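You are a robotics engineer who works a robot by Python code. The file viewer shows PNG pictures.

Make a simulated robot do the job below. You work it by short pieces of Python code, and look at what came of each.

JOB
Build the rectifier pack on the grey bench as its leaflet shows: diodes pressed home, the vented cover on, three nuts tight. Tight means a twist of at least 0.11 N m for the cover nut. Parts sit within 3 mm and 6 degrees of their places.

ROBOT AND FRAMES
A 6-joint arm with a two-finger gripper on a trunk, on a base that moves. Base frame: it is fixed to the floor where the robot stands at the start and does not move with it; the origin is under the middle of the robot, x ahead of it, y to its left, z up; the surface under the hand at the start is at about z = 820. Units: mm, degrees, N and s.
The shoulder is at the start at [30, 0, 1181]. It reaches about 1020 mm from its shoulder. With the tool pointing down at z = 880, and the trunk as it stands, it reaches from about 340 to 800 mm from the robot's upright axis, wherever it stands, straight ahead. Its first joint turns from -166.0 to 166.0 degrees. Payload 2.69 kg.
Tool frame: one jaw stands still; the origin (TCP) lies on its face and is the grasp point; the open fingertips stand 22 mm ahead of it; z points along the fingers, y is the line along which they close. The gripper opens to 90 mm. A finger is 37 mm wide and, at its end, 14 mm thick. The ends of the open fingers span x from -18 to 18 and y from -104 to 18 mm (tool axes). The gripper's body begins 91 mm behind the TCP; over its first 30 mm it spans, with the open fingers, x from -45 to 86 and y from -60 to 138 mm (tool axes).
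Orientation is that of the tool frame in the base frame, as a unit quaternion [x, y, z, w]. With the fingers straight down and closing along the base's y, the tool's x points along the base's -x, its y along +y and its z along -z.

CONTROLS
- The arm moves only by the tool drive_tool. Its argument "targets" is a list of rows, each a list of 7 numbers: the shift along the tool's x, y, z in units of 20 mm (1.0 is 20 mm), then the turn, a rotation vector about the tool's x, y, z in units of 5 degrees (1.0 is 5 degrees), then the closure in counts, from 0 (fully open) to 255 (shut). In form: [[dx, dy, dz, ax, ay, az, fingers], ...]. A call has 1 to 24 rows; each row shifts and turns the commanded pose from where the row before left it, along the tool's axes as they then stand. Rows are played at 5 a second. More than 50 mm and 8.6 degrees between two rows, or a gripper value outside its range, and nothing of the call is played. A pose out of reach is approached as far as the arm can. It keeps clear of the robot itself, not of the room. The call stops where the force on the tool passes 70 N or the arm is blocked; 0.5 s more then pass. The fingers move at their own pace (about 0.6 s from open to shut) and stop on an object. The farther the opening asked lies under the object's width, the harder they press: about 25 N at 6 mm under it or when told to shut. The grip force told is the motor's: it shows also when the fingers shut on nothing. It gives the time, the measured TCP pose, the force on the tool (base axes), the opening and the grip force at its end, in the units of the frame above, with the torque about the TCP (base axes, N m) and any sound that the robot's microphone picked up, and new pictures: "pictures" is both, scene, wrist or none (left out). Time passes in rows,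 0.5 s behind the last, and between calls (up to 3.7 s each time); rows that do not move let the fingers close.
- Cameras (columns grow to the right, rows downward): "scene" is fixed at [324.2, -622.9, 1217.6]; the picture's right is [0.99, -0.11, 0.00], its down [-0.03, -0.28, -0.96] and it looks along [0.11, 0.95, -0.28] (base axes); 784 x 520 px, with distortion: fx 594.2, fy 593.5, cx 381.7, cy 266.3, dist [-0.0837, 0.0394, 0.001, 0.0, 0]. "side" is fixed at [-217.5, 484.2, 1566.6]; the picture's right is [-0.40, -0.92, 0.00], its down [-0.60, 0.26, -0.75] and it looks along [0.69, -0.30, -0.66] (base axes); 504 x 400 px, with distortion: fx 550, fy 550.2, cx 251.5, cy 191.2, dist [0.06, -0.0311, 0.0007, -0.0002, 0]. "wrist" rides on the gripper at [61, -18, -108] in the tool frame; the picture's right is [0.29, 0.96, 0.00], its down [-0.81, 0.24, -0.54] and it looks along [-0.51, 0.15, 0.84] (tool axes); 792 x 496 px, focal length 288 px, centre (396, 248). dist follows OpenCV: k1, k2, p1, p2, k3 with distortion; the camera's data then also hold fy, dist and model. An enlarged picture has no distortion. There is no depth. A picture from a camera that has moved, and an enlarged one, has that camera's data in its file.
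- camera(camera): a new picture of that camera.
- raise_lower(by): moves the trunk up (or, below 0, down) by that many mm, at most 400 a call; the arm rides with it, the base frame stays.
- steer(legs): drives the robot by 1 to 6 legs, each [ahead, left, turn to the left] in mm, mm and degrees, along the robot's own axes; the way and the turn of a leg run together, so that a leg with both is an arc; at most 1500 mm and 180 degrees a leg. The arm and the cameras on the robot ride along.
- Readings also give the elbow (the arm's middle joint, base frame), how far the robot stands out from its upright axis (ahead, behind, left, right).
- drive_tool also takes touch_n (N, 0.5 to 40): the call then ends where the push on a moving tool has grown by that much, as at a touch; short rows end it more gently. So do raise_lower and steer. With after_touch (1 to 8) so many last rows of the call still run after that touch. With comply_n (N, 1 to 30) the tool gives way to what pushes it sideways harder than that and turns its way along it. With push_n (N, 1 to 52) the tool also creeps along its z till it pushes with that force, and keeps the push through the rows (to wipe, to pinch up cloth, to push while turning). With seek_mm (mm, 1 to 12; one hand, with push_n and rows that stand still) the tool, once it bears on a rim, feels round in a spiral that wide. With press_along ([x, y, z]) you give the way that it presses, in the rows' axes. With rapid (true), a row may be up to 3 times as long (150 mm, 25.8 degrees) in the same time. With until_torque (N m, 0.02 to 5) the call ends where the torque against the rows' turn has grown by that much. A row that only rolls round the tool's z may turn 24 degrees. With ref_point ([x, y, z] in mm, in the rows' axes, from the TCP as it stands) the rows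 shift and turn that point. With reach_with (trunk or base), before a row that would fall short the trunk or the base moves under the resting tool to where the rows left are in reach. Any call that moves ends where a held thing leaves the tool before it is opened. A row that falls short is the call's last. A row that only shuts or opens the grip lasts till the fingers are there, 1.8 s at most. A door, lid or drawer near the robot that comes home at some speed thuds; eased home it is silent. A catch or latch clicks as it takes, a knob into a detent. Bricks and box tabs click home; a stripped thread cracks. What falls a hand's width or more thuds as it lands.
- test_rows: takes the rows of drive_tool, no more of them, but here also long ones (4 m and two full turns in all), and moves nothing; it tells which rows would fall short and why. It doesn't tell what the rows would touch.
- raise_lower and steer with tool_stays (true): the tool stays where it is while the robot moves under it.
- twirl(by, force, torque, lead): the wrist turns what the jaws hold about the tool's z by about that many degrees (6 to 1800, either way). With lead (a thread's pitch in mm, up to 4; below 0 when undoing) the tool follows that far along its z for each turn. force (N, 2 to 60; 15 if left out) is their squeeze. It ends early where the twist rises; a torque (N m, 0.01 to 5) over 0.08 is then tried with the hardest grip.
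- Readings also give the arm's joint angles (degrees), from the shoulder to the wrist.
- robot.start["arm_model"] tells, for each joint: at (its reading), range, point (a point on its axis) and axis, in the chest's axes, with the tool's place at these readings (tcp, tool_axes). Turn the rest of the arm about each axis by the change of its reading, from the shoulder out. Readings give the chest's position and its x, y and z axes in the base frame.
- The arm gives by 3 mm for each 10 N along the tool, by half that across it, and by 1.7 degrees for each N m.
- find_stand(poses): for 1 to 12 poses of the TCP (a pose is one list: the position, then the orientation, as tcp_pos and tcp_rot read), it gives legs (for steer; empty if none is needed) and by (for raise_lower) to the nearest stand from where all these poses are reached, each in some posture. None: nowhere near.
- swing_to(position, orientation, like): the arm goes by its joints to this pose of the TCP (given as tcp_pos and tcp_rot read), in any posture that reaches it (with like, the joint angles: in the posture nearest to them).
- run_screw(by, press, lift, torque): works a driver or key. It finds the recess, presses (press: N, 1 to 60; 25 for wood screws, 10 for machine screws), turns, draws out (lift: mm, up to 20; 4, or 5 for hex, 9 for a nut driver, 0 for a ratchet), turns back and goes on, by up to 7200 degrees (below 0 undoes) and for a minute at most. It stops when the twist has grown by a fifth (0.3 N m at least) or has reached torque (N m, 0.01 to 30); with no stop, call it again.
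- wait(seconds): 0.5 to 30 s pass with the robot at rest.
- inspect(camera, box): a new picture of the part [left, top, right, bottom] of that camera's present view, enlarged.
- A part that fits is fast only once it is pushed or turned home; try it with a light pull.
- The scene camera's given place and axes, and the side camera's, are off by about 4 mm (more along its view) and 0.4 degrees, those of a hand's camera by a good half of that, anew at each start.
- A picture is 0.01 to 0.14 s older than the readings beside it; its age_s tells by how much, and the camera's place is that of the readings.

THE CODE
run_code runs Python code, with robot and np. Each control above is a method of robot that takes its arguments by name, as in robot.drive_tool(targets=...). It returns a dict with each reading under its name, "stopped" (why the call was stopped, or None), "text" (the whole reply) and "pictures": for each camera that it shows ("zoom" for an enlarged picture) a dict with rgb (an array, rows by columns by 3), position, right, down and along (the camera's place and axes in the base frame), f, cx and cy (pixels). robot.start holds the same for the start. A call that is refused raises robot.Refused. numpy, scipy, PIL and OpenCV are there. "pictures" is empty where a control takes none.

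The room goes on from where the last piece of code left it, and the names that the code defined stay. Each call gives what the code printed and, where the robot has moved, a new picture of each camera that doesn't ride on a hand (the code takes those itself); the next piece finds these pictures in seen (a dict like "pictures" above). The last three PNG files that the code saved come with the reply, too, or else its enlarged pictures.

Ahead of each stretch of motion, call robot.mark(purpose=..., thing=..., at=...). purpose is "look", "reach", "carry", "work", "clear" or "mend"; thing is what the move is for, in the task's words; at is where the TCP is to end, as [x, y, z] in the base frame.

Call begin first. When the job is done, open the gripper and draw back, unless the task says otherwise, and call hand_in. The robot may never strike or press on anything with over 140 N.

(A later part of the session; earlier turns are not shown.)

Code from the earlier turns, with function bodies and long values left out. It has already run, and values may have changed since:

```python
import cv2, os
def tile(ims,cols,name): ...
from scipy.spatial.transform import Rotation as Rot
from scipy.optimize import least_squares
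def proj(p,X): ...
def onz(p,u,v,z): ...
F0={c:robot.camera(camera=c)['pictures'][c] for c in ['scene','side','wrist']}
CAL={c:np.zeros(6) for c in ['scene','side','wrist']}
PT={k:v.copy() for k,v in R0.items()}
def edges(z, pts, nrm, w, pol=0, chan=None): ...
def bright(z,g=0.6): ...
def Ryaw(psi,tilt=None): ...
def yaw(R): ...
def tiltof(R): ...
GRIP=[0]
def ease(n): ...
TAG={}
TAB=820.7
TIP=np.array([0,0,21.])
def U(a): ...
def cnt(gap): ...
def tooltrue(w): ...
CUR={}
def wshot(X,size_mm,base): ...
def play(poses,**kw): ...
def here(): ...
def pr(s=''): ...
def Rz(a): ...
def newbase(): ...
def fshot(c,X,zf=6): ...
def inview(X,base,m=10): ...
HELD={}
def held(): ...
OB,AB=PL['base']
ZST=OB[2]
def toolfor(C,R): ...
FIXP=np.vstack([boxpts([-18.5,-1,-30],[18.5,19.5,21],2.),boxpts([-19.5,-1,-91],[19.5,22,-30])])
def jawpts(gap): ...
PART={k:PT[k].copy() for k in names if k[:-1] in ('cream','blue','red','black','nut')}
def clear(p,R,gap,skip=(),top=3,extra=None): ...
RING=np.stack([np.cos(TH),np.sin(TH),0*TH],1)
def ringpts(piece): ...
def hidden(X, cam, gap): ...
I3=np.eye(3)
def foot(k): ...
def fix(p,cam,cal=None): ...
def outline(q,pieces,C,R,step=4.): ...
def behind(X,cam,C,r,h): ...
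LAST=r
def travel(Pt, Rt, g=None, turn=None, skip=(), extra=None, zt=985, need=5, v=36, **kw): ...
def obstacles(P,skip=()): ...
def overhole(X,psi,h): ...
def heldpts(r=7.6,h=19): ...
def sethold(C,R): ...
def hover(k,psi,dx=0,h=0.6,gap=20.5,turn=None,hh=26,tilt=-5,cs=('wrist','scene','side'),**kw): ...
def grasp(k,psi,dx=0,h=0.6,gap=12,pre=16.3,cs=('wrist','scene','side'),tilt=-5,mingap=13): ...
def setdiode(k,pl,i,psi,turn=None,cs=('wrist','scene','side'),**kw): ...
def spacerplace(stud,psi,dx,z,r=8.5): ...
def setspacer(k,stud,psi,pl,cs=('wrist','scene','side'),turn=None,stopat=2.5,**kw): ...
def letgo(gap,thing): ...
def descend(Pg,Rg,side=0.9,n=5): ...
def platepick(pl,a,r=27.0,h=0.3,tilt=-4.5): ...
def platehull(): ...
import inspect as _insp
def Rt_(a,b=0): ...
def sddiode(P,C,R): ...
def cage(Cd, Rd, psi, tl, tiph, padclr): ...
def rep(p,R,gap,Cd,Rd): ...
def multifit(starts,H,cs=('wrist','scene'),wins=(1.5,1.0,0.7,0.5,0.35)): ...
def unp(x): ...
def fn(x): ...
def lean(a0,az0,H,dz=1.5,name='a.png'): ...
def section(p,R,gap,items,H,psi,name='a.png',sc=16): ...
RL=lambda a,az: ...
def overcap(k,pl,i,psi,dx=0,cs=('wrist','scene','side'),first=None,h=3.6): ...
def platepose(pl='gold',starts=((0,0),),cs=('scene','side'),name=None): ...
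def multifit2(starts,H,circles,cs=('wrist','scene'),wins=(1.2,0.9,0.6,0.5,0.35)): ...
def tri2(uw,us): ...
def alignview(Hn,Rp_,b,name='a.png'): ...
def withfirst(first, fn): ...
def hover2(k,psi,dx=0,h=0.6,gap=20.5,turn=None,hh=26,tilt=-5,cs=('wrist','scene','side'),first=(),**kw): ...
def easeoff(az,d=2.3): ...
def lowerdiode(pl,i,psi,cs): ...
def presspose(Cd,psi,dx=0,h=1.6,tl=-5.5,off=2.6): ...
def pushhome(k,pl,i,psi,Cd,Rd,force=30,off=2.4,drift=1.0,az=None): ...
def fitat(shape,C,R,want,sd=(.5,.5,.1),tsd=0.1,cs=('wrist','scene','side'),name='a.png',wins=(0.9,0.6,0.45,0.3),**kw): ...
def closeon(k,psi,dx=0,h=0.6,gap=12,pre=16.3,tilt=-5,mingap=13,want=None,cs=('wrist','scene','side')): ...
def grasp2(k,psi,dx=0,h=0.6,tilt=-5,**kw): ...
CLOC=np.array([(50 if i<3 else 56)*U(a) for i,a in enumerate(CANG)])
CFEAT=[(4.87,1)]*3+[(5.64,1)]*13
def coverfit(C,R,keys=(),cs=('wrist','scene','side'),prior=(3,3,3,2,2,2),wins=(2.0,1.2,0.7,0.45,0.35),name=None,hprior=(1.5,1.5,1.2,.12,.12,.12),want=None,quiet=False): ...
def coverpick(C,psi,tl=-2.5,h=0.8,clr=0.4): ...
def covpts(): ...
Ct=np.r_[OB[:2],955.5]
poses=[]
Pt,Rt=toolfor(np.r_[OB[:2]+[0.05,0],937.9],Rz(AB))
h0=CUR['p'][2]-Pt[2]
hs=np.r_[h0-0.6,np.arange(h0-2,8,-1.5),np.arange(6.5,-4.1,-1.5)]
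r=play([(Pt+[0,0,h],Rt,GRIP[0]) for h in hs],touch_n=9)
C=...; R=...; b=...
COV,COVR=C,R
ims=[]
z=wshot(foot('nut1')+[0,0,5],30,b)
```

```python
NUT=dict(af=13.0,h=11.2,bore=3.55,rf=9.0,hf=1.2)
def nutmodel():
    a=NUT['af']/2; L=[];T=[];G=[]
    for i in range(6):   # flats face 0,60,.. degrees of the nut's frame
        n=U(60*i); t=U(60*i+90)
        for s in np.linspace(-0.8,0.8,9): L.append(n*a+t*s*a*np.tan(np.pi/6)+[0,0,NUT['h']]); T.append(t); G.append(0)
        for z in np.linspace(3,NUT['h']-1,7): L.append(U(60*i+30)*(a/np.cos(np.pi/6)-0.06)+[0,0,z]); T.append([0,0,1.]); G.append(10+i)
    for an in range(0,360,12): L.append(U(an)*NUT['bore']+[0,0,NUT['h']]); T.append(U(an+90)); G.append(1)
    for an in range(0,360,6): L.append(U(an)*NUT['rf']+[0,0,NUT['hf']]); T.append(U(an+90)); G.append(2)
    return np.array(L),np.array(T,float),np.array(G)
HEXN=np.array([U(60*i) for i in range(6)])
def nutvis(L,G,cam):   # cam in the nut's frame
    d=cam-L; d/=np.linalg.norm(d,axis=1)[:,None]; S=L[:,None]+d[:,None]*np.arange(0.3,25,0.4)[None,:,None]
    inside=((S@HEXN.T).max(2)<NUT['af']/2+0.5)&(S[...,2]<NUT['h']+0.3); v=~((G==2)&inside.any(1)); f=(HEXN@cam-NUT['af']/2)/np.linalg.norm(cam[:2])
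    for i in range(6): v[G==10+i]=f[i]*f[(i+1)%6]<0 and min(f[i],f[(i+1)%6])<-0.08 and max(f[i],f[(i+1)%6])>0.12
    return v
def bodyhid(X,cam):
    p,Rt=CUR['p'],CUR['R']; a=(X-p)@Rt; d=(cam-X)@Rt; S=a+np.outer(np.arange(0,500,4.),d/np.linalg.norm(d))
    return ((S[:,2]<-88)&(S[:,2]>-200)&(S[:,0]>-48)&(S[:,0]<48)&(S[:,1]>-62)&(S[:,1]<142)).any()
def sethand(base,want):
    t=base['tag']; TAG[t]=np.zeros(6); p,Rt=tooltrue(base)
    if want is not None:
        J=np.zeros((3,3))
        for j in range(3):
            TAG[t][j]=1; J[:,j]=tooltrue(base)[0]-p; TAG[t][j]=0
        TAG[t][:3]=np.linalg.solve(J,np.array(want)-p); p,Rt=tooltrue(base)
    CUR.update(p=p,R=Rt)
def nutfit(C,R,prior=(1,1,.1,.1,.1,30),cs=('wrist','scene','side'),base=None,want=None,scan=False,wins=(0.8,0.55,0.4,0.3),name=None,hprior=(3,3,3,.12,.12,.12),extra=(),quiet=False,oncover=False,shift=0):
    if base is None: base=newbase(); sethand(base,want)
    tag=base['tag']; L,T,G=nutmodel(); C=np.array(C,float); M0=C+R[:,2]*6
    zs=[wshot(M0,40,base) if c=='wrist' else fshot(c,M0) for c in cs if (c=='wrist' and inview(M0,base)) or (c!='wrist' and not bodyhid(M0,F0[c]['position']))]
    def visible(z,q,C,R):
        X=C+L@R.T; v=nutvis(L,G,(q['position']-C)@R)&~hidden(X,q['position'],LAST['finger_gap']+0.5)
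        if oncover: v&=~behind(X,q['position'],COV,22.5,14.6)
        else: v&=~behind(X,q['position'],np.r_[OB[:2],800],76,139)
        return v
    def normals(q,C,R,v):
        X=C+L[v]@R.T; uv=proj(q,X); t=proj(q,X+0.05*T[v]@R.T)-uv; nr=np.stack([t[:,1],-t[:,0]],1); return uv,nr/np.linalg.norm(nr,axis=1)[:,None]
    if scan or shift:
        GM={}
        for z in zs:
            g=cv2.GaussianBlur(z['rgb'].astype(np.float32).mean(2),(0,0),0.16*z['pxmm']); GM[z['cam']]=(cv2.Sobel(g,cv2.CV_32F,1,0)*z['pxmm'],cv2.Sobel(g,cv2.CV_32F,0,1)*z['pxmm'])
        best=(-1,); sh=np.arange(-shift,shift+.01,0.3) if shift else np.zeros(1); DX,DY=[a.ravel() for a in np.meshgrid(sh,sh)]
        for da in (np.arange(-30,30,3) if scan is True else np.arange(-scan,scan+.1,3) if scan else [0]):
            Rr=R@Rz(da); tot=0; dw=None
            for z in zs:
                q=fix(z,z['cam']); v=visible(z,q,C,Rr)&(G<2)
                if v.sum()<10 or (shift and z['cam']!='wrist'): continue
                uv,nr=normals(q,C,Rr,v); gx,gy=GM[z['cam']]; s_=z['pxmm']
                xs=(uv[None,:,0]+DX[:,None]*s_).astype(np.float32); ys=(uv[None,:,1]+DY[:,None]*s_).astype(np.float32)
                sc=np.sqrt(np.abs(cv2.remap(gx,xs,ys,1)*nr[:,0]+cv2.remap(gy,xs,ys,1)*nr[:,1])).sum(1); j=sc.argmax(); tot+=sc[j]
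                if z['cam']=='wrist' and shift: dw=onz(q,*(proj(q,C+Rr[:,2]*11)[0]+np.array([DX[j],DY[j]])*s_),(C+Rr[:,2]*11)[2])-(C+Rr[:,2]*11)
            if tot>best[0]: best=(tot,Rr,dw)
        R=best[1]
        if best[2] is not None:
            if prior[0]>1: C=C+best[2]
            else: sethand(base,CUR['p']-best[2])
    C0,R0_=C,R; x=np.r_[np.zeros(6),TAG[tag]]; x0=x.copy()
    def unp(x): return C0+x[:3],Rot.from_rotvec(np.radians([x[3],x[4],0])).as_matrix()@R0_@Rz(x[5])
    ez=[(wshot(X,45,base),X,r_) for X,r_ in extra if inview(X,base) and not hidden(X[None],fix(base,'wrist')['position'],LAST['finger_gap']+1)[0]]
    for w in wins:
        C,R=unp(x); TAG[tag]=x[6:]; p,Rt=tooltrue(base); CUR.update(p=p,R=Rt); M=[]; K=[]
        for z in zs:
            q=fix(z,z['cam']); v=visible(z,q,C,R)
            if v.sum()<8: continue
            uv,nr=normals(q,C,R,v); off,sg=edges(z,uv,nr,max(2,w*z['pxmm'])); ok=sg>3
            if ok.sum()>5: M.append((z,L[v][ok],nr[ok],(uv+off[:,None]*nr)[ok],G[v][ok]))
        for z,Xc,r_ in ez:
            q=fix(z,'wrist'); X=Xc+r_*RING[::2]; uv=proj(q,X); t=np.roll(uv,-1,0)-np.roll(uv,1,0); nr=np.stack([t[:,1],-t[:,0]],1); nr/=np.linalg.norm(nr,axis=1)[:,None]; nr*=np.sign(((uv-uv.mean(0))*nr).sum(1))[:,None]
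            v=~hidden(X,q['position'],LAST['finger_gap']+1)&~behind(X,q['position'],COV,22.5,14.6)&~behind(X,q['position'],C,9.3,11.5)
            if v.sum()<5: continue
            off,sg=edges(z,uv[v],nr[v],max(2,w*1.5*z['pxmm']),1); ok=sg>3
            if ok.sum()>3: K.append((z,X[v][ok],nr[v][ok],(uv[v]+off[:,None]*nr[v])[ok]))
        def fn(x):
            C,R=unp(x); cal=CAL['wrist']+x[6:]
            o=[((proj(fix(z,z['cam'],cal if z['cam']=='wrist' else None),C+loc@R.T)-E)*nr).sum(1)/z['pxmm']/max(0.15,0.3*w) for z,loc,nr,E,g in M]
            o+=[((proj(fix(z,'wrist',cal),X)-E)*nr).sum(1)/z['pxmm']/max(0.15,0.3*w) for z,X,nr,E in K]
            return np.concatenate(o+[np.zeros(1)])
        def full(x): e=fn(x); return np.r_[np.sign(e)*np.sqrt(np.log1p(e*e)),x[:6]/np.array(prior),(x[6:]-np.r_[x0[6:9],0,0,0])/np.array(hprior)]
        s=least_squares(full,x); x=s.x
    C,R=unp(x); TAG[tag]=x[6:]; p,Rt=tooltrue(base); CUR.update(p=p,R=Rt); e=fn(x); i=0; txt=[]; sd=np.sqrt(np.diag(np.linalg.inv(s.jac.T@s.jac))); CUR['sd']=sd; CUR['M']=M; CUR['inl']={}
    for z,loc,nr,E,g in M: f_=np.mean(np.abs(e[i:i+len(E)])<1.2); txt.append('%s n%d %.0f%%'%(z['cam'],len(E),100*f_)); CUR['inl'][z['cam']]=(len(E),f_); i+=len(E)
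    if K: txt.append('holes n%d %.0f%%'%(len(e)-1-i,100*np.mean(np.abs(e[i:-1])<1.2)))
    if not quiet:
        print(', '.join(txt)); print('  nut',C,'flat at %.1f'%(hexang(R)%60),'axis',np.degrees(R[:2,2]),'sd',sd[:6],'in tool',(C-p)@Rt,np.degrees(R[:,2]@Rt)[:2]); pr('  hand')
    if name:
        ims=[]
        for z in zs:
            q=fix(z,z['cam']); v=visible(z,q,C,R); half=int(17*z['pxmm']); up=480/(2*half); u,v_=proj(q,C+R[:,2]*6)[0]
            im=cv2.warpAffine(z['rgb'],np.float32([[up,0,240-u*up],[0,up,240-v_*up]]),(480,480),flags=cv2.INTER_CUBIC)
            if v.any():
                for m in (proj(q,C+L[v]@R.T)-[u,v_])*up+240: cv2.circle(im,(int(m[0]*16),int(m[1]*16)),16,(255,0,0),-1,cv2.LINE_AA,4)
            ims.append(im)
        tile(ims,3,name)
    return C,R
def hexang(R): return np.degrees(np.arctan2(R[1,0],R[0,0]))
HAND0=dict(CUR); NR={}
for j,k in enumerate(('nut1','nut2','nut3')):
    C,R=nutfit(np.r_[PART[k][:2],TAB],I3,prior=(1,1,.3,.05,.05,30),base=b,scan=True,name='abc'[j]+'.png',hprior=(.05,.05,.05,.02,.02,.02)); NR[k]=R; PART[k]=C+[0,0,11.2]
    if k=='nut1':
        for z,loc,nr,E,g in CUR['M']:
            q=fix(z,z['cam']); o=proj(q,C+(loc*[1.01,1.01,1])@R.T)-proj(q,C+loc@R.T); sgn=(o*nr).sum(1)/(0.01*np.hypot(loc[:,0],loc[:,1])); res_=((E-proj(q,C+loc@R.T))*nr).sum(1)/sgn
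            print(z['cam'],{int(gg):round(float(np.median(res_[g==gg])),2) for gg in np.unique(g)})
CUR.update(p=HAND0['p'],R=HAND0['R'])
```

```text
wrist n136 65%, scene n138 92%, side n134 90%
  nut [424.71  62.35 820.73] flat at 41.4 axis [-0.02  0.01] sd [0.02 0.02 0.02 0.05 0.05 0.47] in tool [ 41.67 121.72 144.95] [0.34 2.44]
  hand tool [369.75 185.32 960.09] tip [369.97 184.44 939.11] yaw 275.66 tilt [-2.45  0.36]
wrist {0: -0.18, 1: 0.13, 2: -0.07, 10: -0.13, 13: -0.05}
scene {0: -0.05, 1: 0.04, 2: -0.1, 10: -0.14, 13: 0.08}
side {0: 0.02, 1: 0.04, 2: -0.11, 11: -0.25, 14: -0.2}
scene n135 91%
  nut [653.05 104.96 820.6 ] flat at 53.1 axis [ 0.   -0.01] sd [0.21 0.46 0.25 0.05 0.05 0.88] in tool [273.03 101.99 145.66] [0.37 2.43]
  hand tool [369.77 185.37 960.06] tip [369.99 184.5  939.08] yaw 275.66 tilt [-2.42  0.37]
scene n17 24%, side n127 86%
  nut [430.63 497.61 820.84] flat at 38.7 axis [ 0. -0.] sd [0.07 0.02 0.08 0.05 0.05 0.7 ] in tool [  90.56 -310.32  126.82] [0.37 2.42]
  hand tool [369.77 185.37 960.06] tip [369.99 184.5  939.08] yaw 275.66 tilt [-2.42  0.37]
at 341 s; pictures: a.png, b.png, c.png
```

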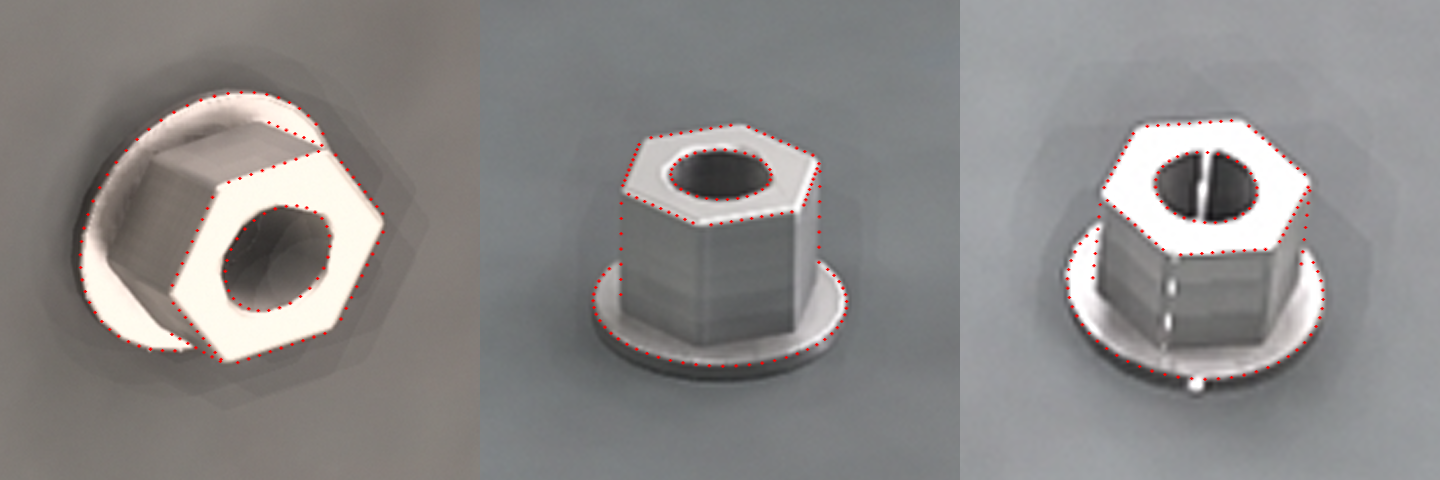

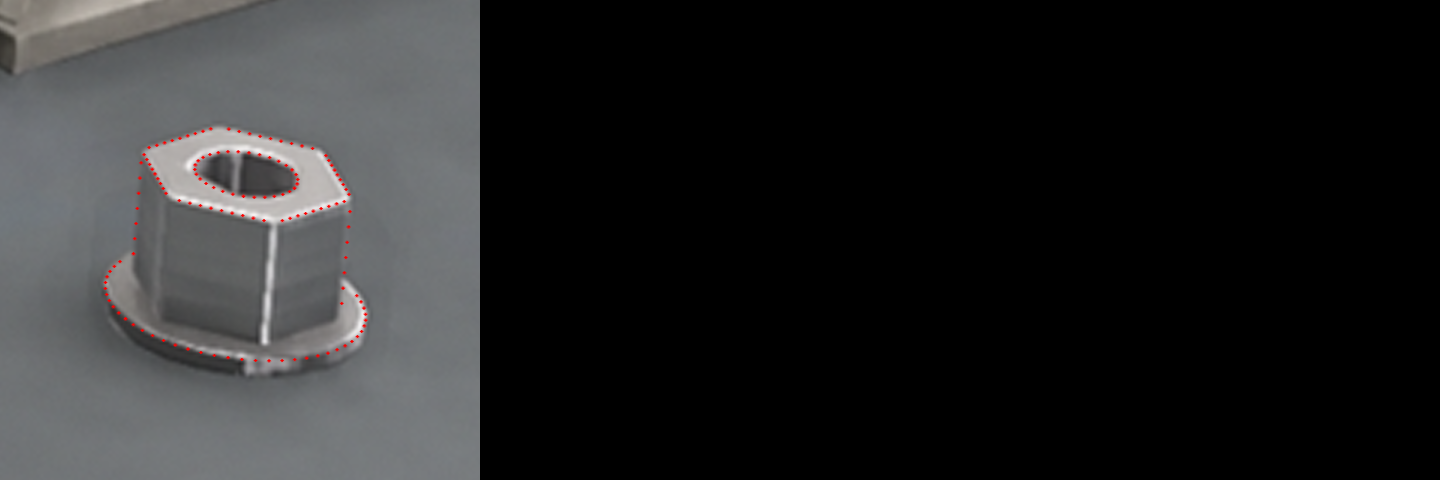

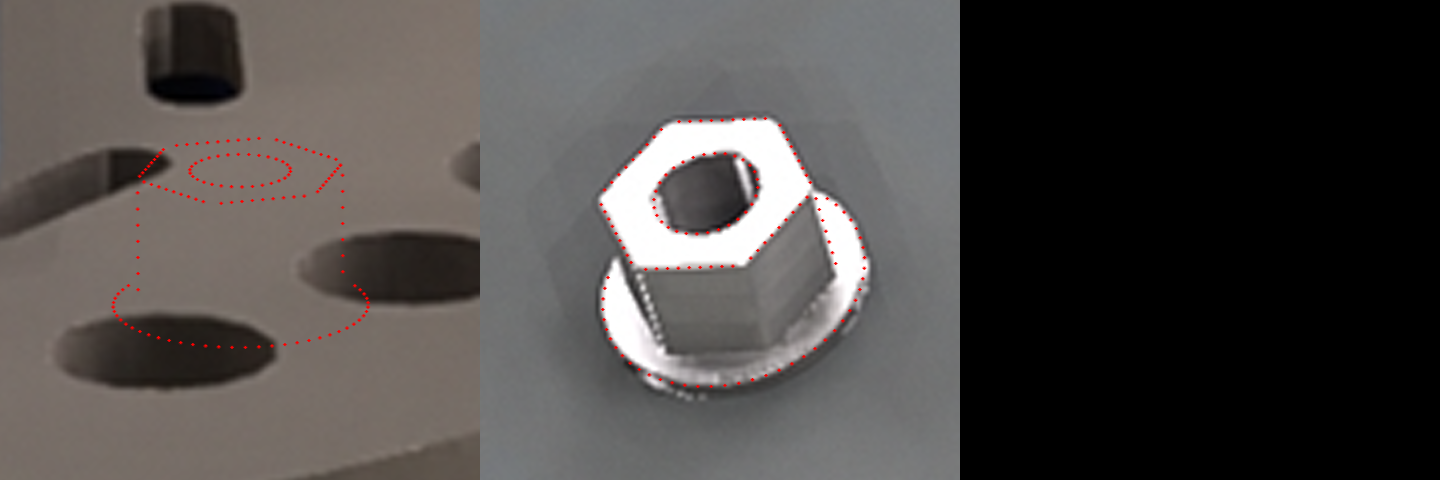

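```python
NUT.update(af=12.9,bore=3.6,rf=8.92); COV=np.array([366.72,208.26,938.3])
_src=_insp.getsource(obstacles).replace("'knob':sdcyl(P,COV,21.5,COV[2]-1,COV[2]+14.3)","'knob':np.minimum(sdcyl(P,COV,22,COV[2]-1,COV[2]+12.4),sdcyl(P,COV,21,COV[2]-1,COV[2]+14.2))"); exec(_src,globals())
for k in [k for k in PART if k[:-1]!='nut']: PART.pop(k)
def nutpose(C,psi,dx,tl=-10,h=1.6,clr=0.0):
    # hand pose for a nut with its foot at C: pad on the top edge of a flat, fingertip h above the foot
    R=Ryaw(psi,(tl,0,0)); T=C+U(psi)*(6.45+1.3+clr+(11-h)*np.tan(np.radians(-tl)))-dx*U(psi+90)+[0,0,h]; return T-R@TIP,R
print(TIP, FIXP.min(0),FIXP.max(0))
S=np.r_[PT['studB'][:2],COV[2]]; azin=95.6
for tl in (-8,-10,-12):
    p_,R_=nutpose(S,azin,0,tl); J=p_+jawpts(12)@R_.T; i=((J-S)@U(azin)-(J[:,2]>960)*99).argmax(); print('tilt',tl,'jaw lowest %.1f'%(J[:,2].min()-S[2]),'equator about',(J[i]-S)[2])
for dx in (0,5,8,10):
    o=[]
    for phi in range(-60,131,10):
        psi=azin-90+phi; a=clear(*nutpose(S,psi,dx,clr=-0.4),12,('cover','studB'),1)[0]; b_=clear(*nutpose(S,psi,dx,clr=2.2),18,('cover','studB'),1)[0]
        o.append('%d:%.0f/%.0f'%(phi,a[0],b_[0]))
    print(dx,' '.join(o))
for k in ('nut1','nut2','nut3'):
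    a=hexang(NR[k])%60
    print(k,[(round(a+60*j),clear(*nutpose(foot(k),a+60*j,dx,clr=1.5),20,(k,),1)[0]) for j in range(-1,5) for dx in (8,-8)])
```

```text
[ 0.  0. 21.] [-19.5  -1.  -91. ] [19.5 22.  21. ]
tilt -8 jaw lowest 4.7 equator about 15.892719777547882
tilt -10 jaw lowest 3.8 equator about 11.79400270170288
tilt -12 jaw lowest 2.8 equator about 11.229213788846664
0 -60:-5/-7 -50:-4/-5 -40:-1/-3 -30:-0/-1 -20:3/2 -10:6/6 0:9/10 10:9/9 20:7/7 30:3/3 40:-2/-2 50:-5/-6 60:-5/-6 70:-2/-5 80:-0/-3 90:0/-2 100:-0/-3 110:-3/-6 120:-5/-6 130:-4/-6
5 -60:-3/-5 -50:0/-1 -40:3/1 -30:5/4 -20:7/8 -10:10/11 0:14/15 10:14/14 20:12/12 30:8/8 40:3/3 50:-0/-2 60:-3/-5 70:-2/-5 80:-0/-3 90:0/-2 100:-1/-3 110:-3/-6 120:-6/-7 130:-7/-8
8 -60:-1/-3 -50:3/2 -40:5/4 -30:8/7 -20:10/10 -10:14/14 0:16/18 10:17/17 20:15/15 30:11/11 40:6/6 50:2/1 60:-1/-2 70:-2/-4 80:-0/-3 90:0/-2 100:-1/-3 110:-3/-6 120:-6/-7 130:-7/-8
10 -60:0/-1 -50:5/3 -40:7/6 -30:10/9 -20:12/12 -10:16/16 0:18/19 10:19/19 20:17/17 30:13/13 40:8/8 50:4/3 60:1/-1 70:-1/-3 80:-0/-3 90:0/-2 100:-1/-3 110:-3/-6 120:-6/-7 130:-8/-8
nut1 [(-19, (-8.6, 'body', 'cover')), (-19, (-13.0, 'body', 'cover')), (41, (14.3, 'body', 'cover')), (41, (2.4, 'body', 'cover')), (101, (5.0, 'body', 'studB')), (101, (4.8, 'body', 'studB')), (161, (9.1, 'body', 'cover')), (161, (14.4, 'body', 'cover')), (221, (28.3, 'jaw', 'baseplate')), (221, (43.5, 'jaw', 'baseplate')), (281, (-1.0, 'jaw', 'cover')), (281, (1.6, 'jaw', 'cover'))]
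nut2 [(-7, (20.6, 'jaw', 'leaflet')), (-7, (7.6, 'jaw', 'leaflet')), (53, (-3.9, 'body', 'leaflet')), (53, (-4.0, 'body', 'leaflet')), (113, (4.1, 'fix', 'leaflet')), (113, (4.1, 'fix', 'leaflet')), (173, (6.8, 'fix', 'leaflet')), (173, (22.7, 'fix', 'leaflet')), (233, (-4.0, 'jaw', 'leaflet')), (233, (-4.0, 'jaw', 'leaflet')), (293, (-4.0, 'body', 'leaflet')), (293, (-4.0, 'jaw', 'leaflet'))]
nut3 [(-21, (15.7, 'body', 'leaflet')), (-21, (6.0, 'body', 'leaflet')), (39, (-1.5, 'body', 'leaflet')), (39, (2.3, 'body', 'leaflet')), (99, (29.5, 'fix', 'leaflet')), (99, (45.4, 'fix', 'leaflet')), (159, (15.5, 'jaw', 'leaflet')), (159, (25.9, 'jaw', 'leaflet')), (219, (19.8, 'jaw', 'leaflet')), (219, (15.9, 'jaw', 'leaflet')), (279, (30.7, 'body', 'leaflet')), (279, (16.7, 'body', 'leaflet'))]
at 341 s; pictures: none, as the robot has not moved
```

```python
TL=-12
def nutpose(C,psi,dx,tl=TL,h=2.0,clr=0.0):
    R=Ryaw(psi,(tl,0,0)); T=C+U(psi)*(6.45+1.3+clr+(11-h)*np.tan(np.radians(-tl)))-dx*U(psi+90)+[0,0,h]; return T-R@TIP,R
def nuthover(k,psi,dx,hh=20,cs=('wrist','scene','side'),first=(),**kw):
    Pg,Rg=nutpose(foot(k),psi,dx,clr=1.5); print('at pick',clear(Pg,Rg,20,(k,)))
    poses=withfirst(first,lambda: travel(Pg+[0,0,hh],Rg,g=cnt(20) if abs(cnt(20)-GRIP[0])>9 else None,v=29,**kw))
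    robot.mark(purpose='reach',thing='cover nut',at=Pg.tolist()); r=play(poses); assert not r['stopped']
    C,R=nutfit(foot(k),NR[k],prior=(.3,.3,.05,.05,.05,3),want=CUR['p'],shift=6,cs=cs,name='a.png'); print('  off aim',CUR['p']-Pg-[0,0,hh]); PART[k][:2]=C[:2]; NR[k]=R
for k in ('nut1','nut2','nut3'): PART[k][2]=TAB+11.2
p,R=CUR['p'],CUR['R']; g=cnt(48.5); y=U(yaw(R))
robot.mark(purpose='clear',thing='vented cover',at=(p+[0,0,24]).tolist())
r=play([(p,R,g),(p,R,g),(p+[0,0,3]+0.4*y,R,g),(p+[0,0,12]+0.5*y,R,g),(p+[0,0,24]+0.5*y,R,g)])
COV,COVR,b=coverfit(COV,COVR,prior=(1,1,1,.5,.5,1),want=CUR['p'],hprior=(3,3,3,.12,.12,.12))
nuthover('nut1',221.4,-6)
```

```text
t 342.5 tcp [369.1 188.4 984.1] yaw 275.61 tilt [-2.54  0.33] F [0.1, -0.7, 0.2] T [0.01, -0.04, -0.02] gap 48.3 grip 0.1 stopped None q [-30.5, 21.9, 0.0, 132.1, -5.5, 26.6, -150.2]
{'wrist': (336, 0.94), 'scene': (421, 0.95), 'side': (380, 0.93)} []
  cover [366.68 208.32 938.55] angle 33.88 normal(deg) [0.01 0.  ] sd [0.01 0.01 0.01 0.01 0.01 0.01] in tool [ -0.44 -25.59  44.53] [0.38 2.49]
  hand tool [369.15 184.82 984.16] tip [369.37 183.93 963.18] yaw 275.62 tilt [-2.49  0.37]
at pick [(41.6, 'jaw', 'baseplate'), (46.9, 'body', 'cover'), (56.2, 'fix', 'baseplate')]
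11 rows (0.5, 0) [(9.0, 5, 'jaw', 'cover'), (10.9, 10, 'fix', 'nut1'), (14.4, 10, 'jaw', 'nut1'), (14.6, 0, 'fix', 'knob')]
t 345.0 tcp [423.   55.3 863.6] yaw 221.31 tilt [-12.02  -0.11] F [-0.5, 0.5, 0.8] T [0.01, -0.01, 0.01] gap 19.1 grip 0.0 stopped None q [-11.6, 43.0, 0.0, 122.7, -13.7, 25.3, -106.6]
wrist n107 84%, scene n46 96%, side n118 92%
  nut [424.67  62.38 820.78] flat at 40.5 axis [-0.03  0.01] sd [0.03 0.03 0.02 0.05 0.05 0.55] in tool [ -5.09 -16.32  41.26] [-0.17 11.99]
  hand tool [422.57  53.64 864.54] tip [419.23  50.79 844.  ] yaw 221.18 tilt [-12.07  -0.14]
  off aim [-1.01  0.28  1.29]
at 345 s; pictures: scene, side, a.png
```

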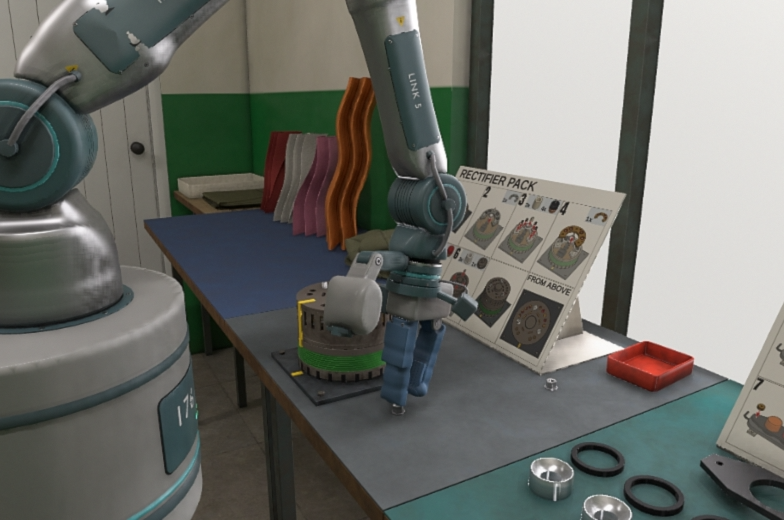

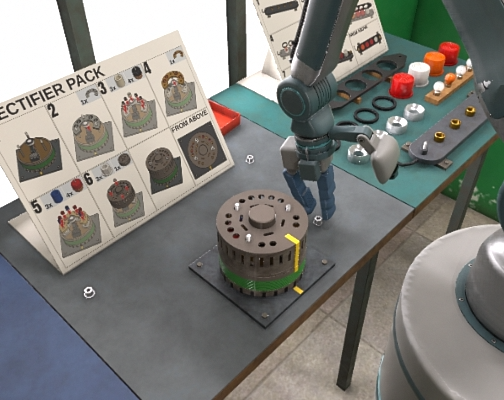

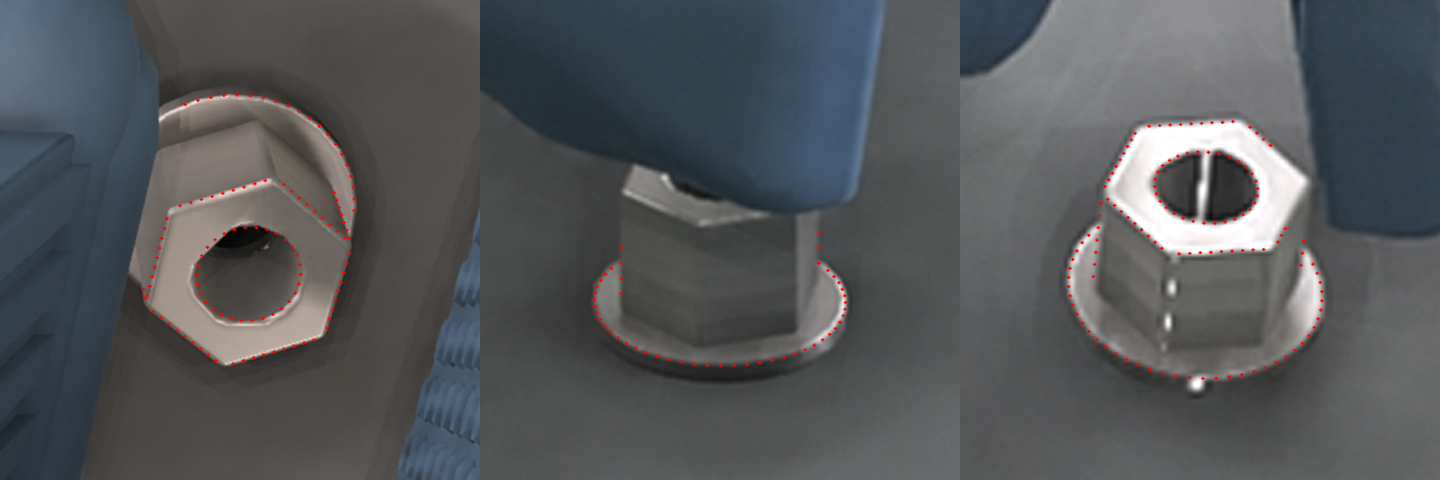

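```python
NUT.update(af=12.78,bore=3.66)
C,R=nutfit(foot('nut1'),NR['nut1'],prior=(.1,.1,.05,.05,.05,1),want=CUR['p']-[0,0,1],name='a.png')
psi=221.0; Pg,Rg=nutpose(foot('nut1'),psi,-6,h=2.1,clr=1.0)
r=play(descend(Pg,Rg,side=0.8))
C,R=nutfit(foot('nut1'),NR['nut1'],prior=(.2,.2,.05,.05,.05,2),want=CUR['p'],shift=2,name='a.png')
def tipview(X,name='b.png'):
    ims=[]; p_,Rt=CUR['p'],CUR['R']
    for c in ('scene','side'):
        z=fshot(c,X,6); q=fix(z,c); u,v=proj(q,X)[0]; half=30*z['pxmm']; up=700/(2*half)
        im=cv2.warpAffine(bright(z,.7)['rgb'],np.float32([[up,0,350-u*up],[0,up,350-v*up]]),(700,700),flags=cv2.INTER_CUBIC)
        for m in (proj(q,p_+np.array([[x,-0.3,21] for x in np.arange(-18,18.1,2)])@Rt.T)-[u,v])*up+350: cv2.circle(im,(int(m[0]),int(m[1])),1,(0,255,0),-1)
        ims.append(im)
    tile(ims,2,name)
tipview(foot('nut1')+[0,0,8])
print('to go',(nutpose(C,yaw(CUR['R']),-6,tl=tiltof(CUR['R'])[0],clr=0.3)[0]-CUR['p'])@Ryaw(psi))
```

```text
wrist n110 93%, scene n46 96%, side n120 97%
  nut [424.68  62.39 820.79] flat at 40.5 axis [-0.03  0.01] sd [0.03 0.02 0.02 0.05 0.05 0.49] in tool [ -4.71 -16.37  40.38] [-0.16 11.98]
  hand tool [422.14  53.78 863.68] tip [418.8   50.93 843.14] yaw 221.16 tilt [-12.06  -0.13]
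t 346.3 tcp [424.2  55.1 844. ] yaw 221.31 tilt [-11.76  -0.1 ] F [0.0, 0.7, 0.0] T [0.02, -0.01, 0.01] gap 19.1 grip 0.0 stopped None q [-11.5, 45.9, 0.0, 121.7, -14.9, 23.4, -105.6]
wrist n132 89%, side n82 89%
  nut [424.77  62.37 820.71] flat at 40.7 axis [-0.02  0.02] sd [0.05 0.04 0.05 0.05 0.05 0.61] in tool [ -6.41 -11.52  21.05] [-0.17 11.8 ]
  hand tool [423.83  52.93 843.66] tip [420.55  50.11 823.11] yaw 221.37 tilt [-11.88  -0.14]
to go [-0.47 -1.32  0.4 ]
at 346 s; pictures: scene, side, a.png, b.png
```

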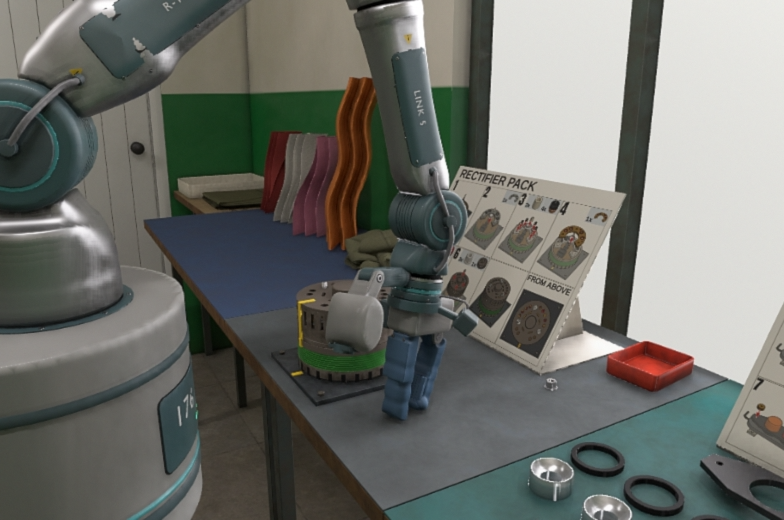

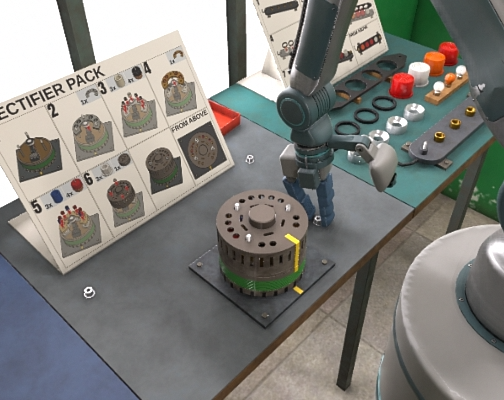

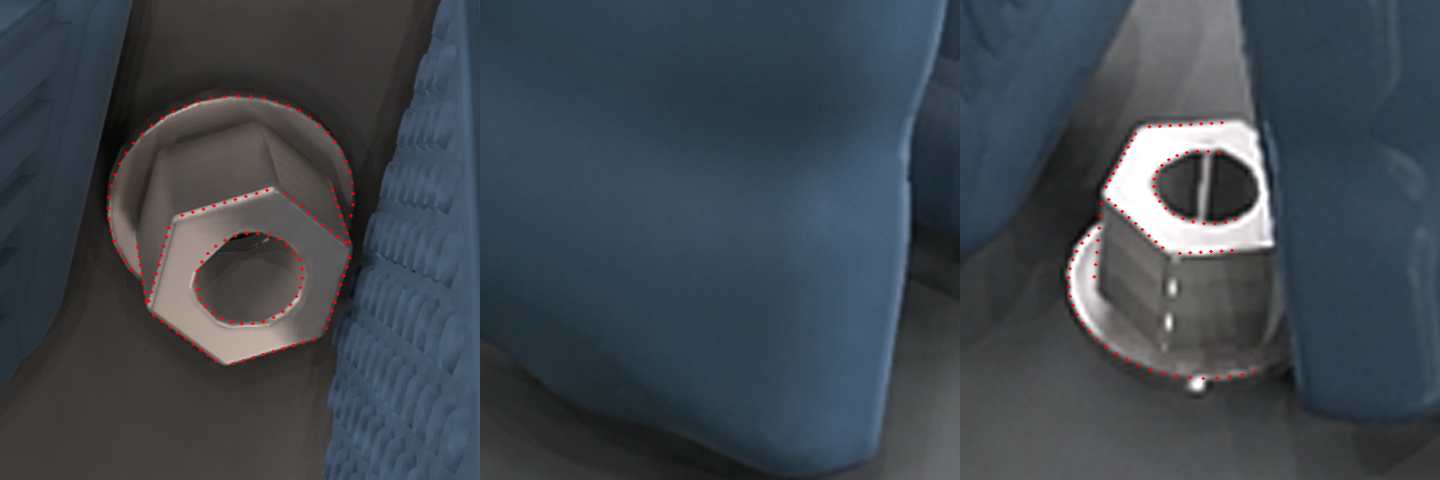

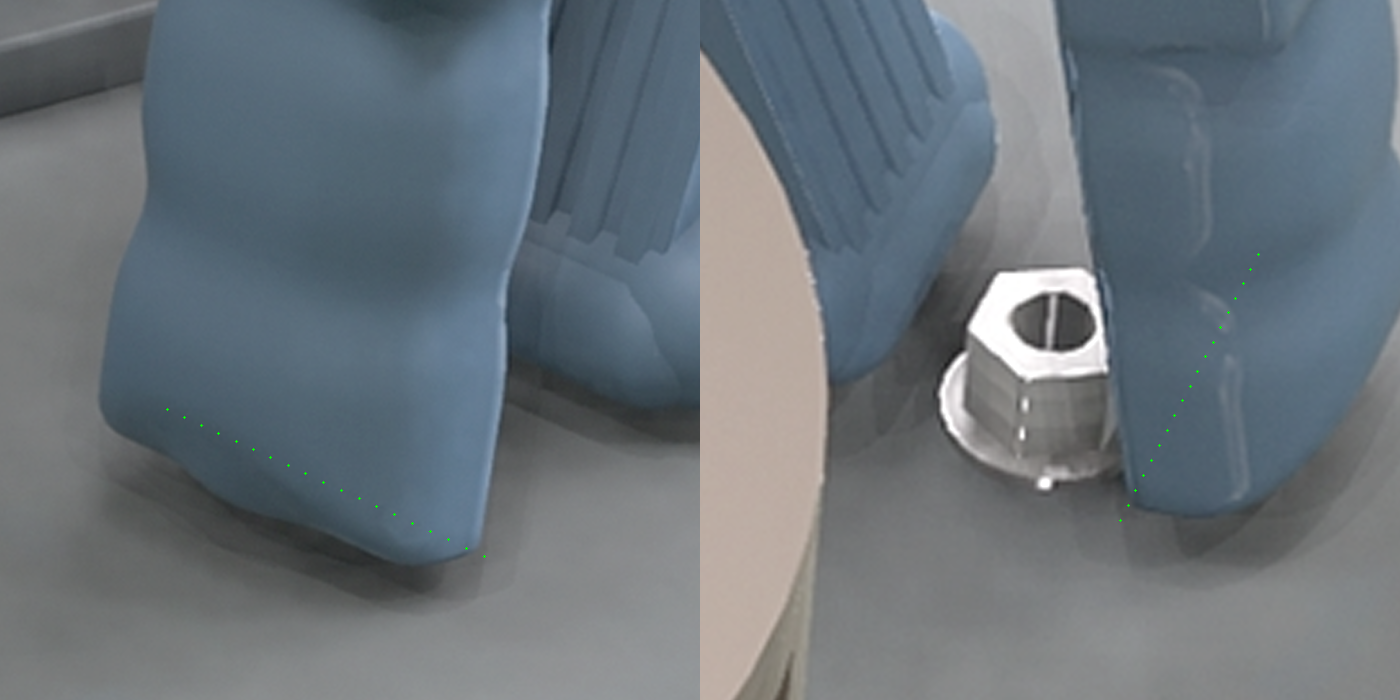

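```python
def nutclose(k,dx,gap=9.5,pre=14.6,cs=('wrist','scene','side')):
    p,Rt=CUR['p'],CUR['R']; Y=Ryaw(yaw(Rt)); e=(nutpose(foot(k),yaw(Rt),dx,tl=tiltof(Rt)[0],clr=0.3)[0]-p)@Y; print('  to go',e); assert np.abs(e[1:]).max()<2 and abs(e[0])<2.5 and e[2]>-0.9
    e[0]=0; e[1]=min(e[1],0); q=p+Y@e; g0=GRIP[0]
    r=play([(q,Rt,g0)]+[(q,Rt,cnt(pre))]*2+[(q,Rt,cnt(gap))]*2)
    C,R=nutfit(foot(k),NR[k],prior=(.6,.6,.1,2,2,3),want=q,name='b.png',cs=cs); sethold(C,R); return C,R
PART['nut1'][:2]=C[:2]; NR['nut1']=R
C,R=nutclose('nut1',-6)
```

```text
to go [-0.46 -1.32  0.41]
t 347.6 tcp [424.8  56.4 841.6] yaw 221.16 tilt [-11.68   0.38] F [-1.2, 0.6, -0.6] T [0.03, 0.0, -0.03] gap 13.3 grip 22.3 stopped None q [-11.7, 46.0, 0.0, 121.8, -15.6, 22.9, -104.6]
  > mean force: [-0.11, 0.06, -0.15]
wrist n102 81%, side n78 95%
  nut [425.56  63.2  820.71] flat at 40.7 axis [-2.63 -1.32] sd [0.11 0.08 0.1  0.27 0.34 0.64] in tool [ -7.42 -10.77  21.27] [-0.47 14.32]
  hand tool [425.68  53.58 843.74] tip [422.57  50.71 823.17] yaw 221.29 tilt [-11.62   0.28]
at 348 s; pictures: scene, side, b.png
```

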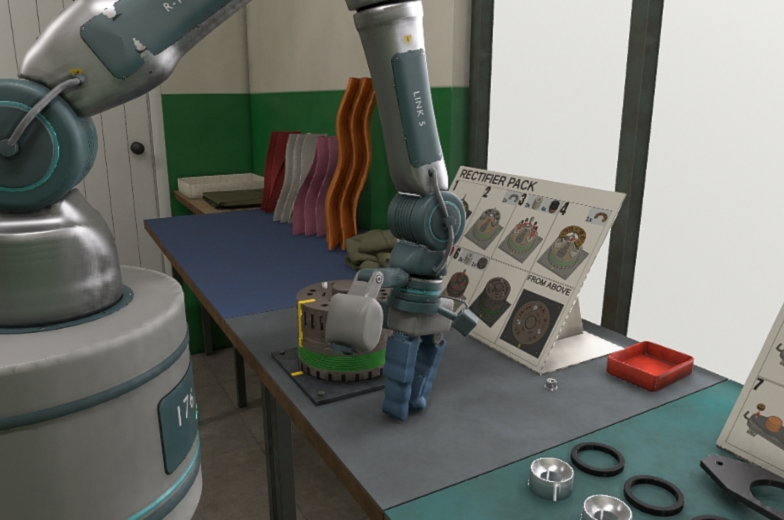

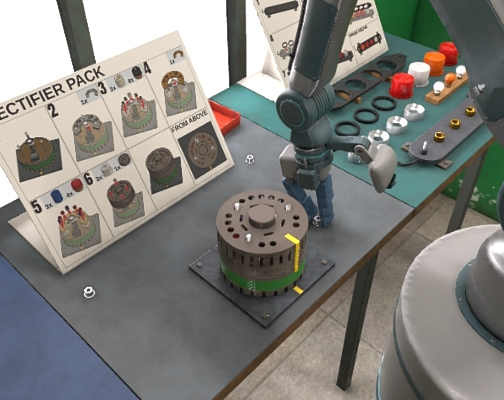

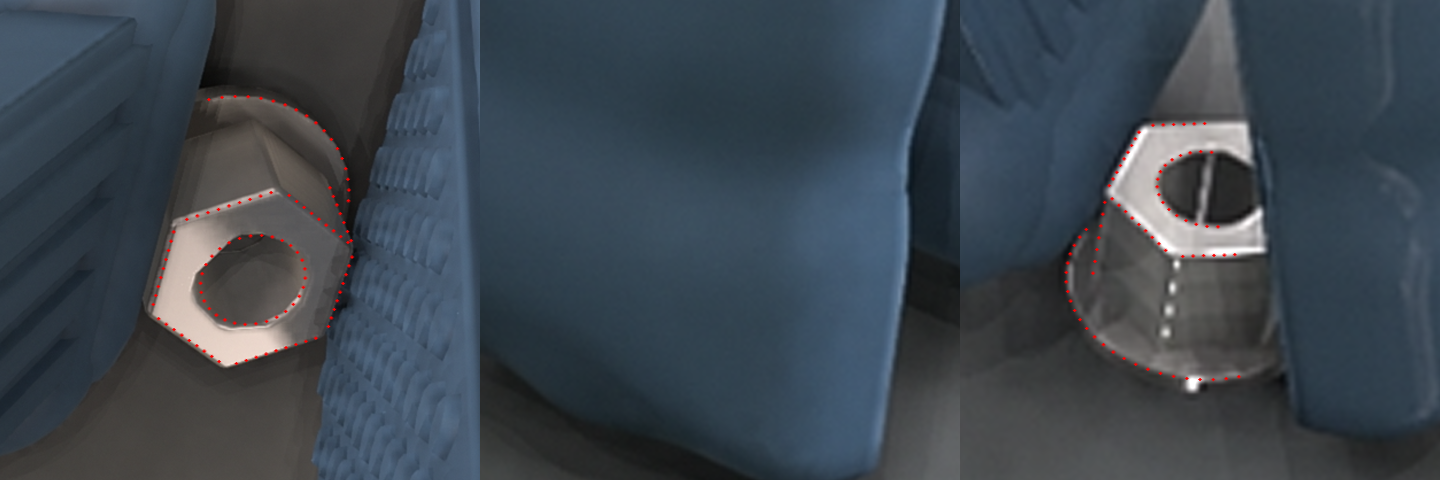

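```python
for it in range(2):
    C,R=nutfit(C,R,prior=(.6,.6,.3,2,2,3),want=CUR['p']-[0,0,0.6*(1-it)],name='b.png',wins=(0.6,.45,.35,.3))
sethold(C,R)
COVH=[(COV+COVR@CLOC[i],CFEAT[i][0]) for i in range(3,16)]
def overstud(S,psi):
    # hand pose with the held nut upright, its foot at S, and the hand's yaw psi
    a=HELD['R'][:,2]; tx=np.degrees(np.arctan2(-a[1],-a[2])); ty=np.degrees(np.arctan2(a[0],-a[2]))
    R=Ryaw(psi,(tx,ty if abs(ty)>1.5 else 0,0)); return np.array(S)-R@HELD['c'],R
S=np.r_[PT['studB'][:2],ZST]
for psi in range(100,251,10): print(psi,clear(*overstud(S-[0,0,1],psi),13.3,('studB','nut1'),2))
```

```text
wrist n93 89%, side n78 95%
  nut [425.62  63.17 820.74] flat at 40.5 axis [-3.13 -1.06] sd [0.24 0.16 0.26 0.27 0.34 0.63] in tool [ -7.46 -10.77  21.43] [-1.03 14.51]
  hand tool [425.8   53.52 843.93] tip [422.68  50.66 823.36] yaw 221.30 tilt [-11.62   0.24]
wrist n97 81%, side n78 96%
  nut [425.53  63.21 820.74] flat at 40.2 axis [-2.56 -1.29] sd [0.24 0.16 0.26 0.27 0.34 0.65] in tool [ -7.31 -10.8   21.07] [-0.45 14.24]
  hand tool [425.52  53.62 843.58] tip [422.41  50.75 823.01] yaw 221.30 tilt [-11.61   0.28]
100 [(1.0, 'fix', 'knob'), (9.8, 'jaw', 'cover')]
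110 [(0.7, 'fix', 'knob'), (9.8, 'jaw', 'cover')]
120 [(0.5, 'fix', 'knob'), (9.8, 'jaw', 'cover')]
130 [(1.1, 'fix', 'knob'), (9.8, 'jaw', 'cover')]
140 [(4.4, 'fix', 'knob'), (9.8, 'jaw', 'cover')]
150 [(8.6, 'fix', 'knob'), (9.8, 'jaw', 'cover')]
160 [(9.8, 'jaw', 'cover'), (10.1, 'fix', 'cover')]
170 [(9.8, 'jaw', 'cover'), (10.1, 'fix', 'cover')]
180 [(9.8, 'jaw', 'cover'), (10.1, 'fix', 'cover')]
190 [(9.8, 'jaw', 'cover'), (10.1, 'fix', 'cover')]
200 [(9.8, 'jaw', 'cover'), (10.1, 'fix', 'cover')]
210 [(9.5, 'jaw', 'knob'), (9.8, 'jaw', 'cover')]
220 [(7.2, 'jaw', 'knob'), (9.8, 'jaw', 'cover')]
230 [(5.0, 'jaw', 'knob'), (9.8, 'jaw', 'cover')]
240 [(0.8, 'jaw', 'knob'), (8.7, 'jaw', 'bearing')]
250 [(-1.5, 'jaw', 'knob'), (7.1, 'jaw', 'bearing')]
at 348 s; pictures: b.png
```

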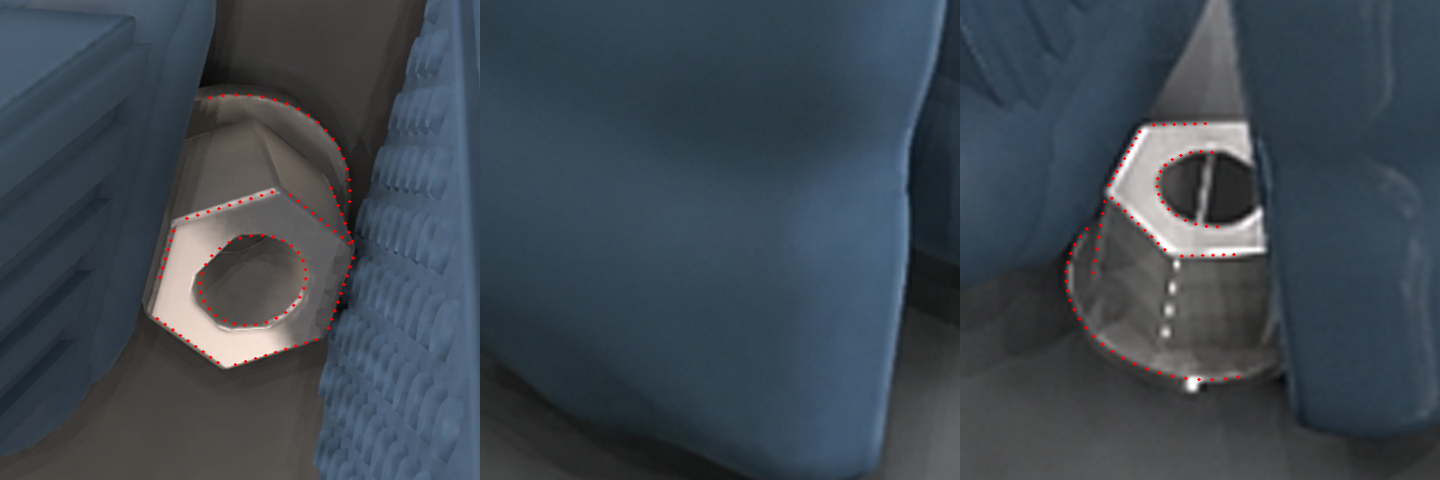

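```python
C1,R1=C.copy(),R.copy(); p1=CUR['p'].copy(); rr=C1+[0,0,9]-(p1+CUR['R']@[61,-18,-108]); rr/=-rr[2]; fits=[]
for j,(dz,dy) in enumerate(((1.5,0.0),(2.2,0.25),(3,0.25))):
    C,R=nutfit(C1,R1,prior=(.3,.3,.3,2,2,3),want=p1+rr*dz+dy*U(221),name='abc'[j]+'.png',wins=(0.4,.3,.25)); fits.append((C,R,CUR['p'].copy(),CUR['R'].copy()))
```

```text
wrist n89 92%, side n75 95%
  nut [425.46  63.22 820.7 ] flat at 40.3 axis [-2.  -1.3] sd [0.19 0.12 0.21 0.27 0.36 0.65] in tool [ -7.12 -10.84  20.67] [-0.06 13.81]
  hand tool [425.24  53.68 843.16] tip [422.14  50.82 822.59] yaw 221.29 tilt [-11.58   0.29]
wrist n88 92%, side n76 95%
  nut [425.47  63.21 820.71] flat at 40.4 axis [-2.05 -1.25] sd [0.19 0.12 0.21 0.27 0.35 0.66] in tool [ -7.11 -10.84  20.66] [-0.13 13.81]
  hand tool [425.23  53.67 843.17] tip [422.13  50.81 822.59] yaw 221.29 tilt [-11.58   0.29]
wrist n89 89%, side n75 96%
  nut [425.48  63.22 820.71] flat at 40.4 axis [-2.13 -1.33] sd [0.19 0.12 0.21 0.28 0.35 0.66] in tool [ -7.09 -10.86  20.61] [-0.13 13.93]
  hand tool [425.21  53.68 843.12] tip [422.11  50.82 822.55] yaw 221.29 tilt [-11.59   0.29]
at 348 s; pictures: a.png, b.png, c.png
```

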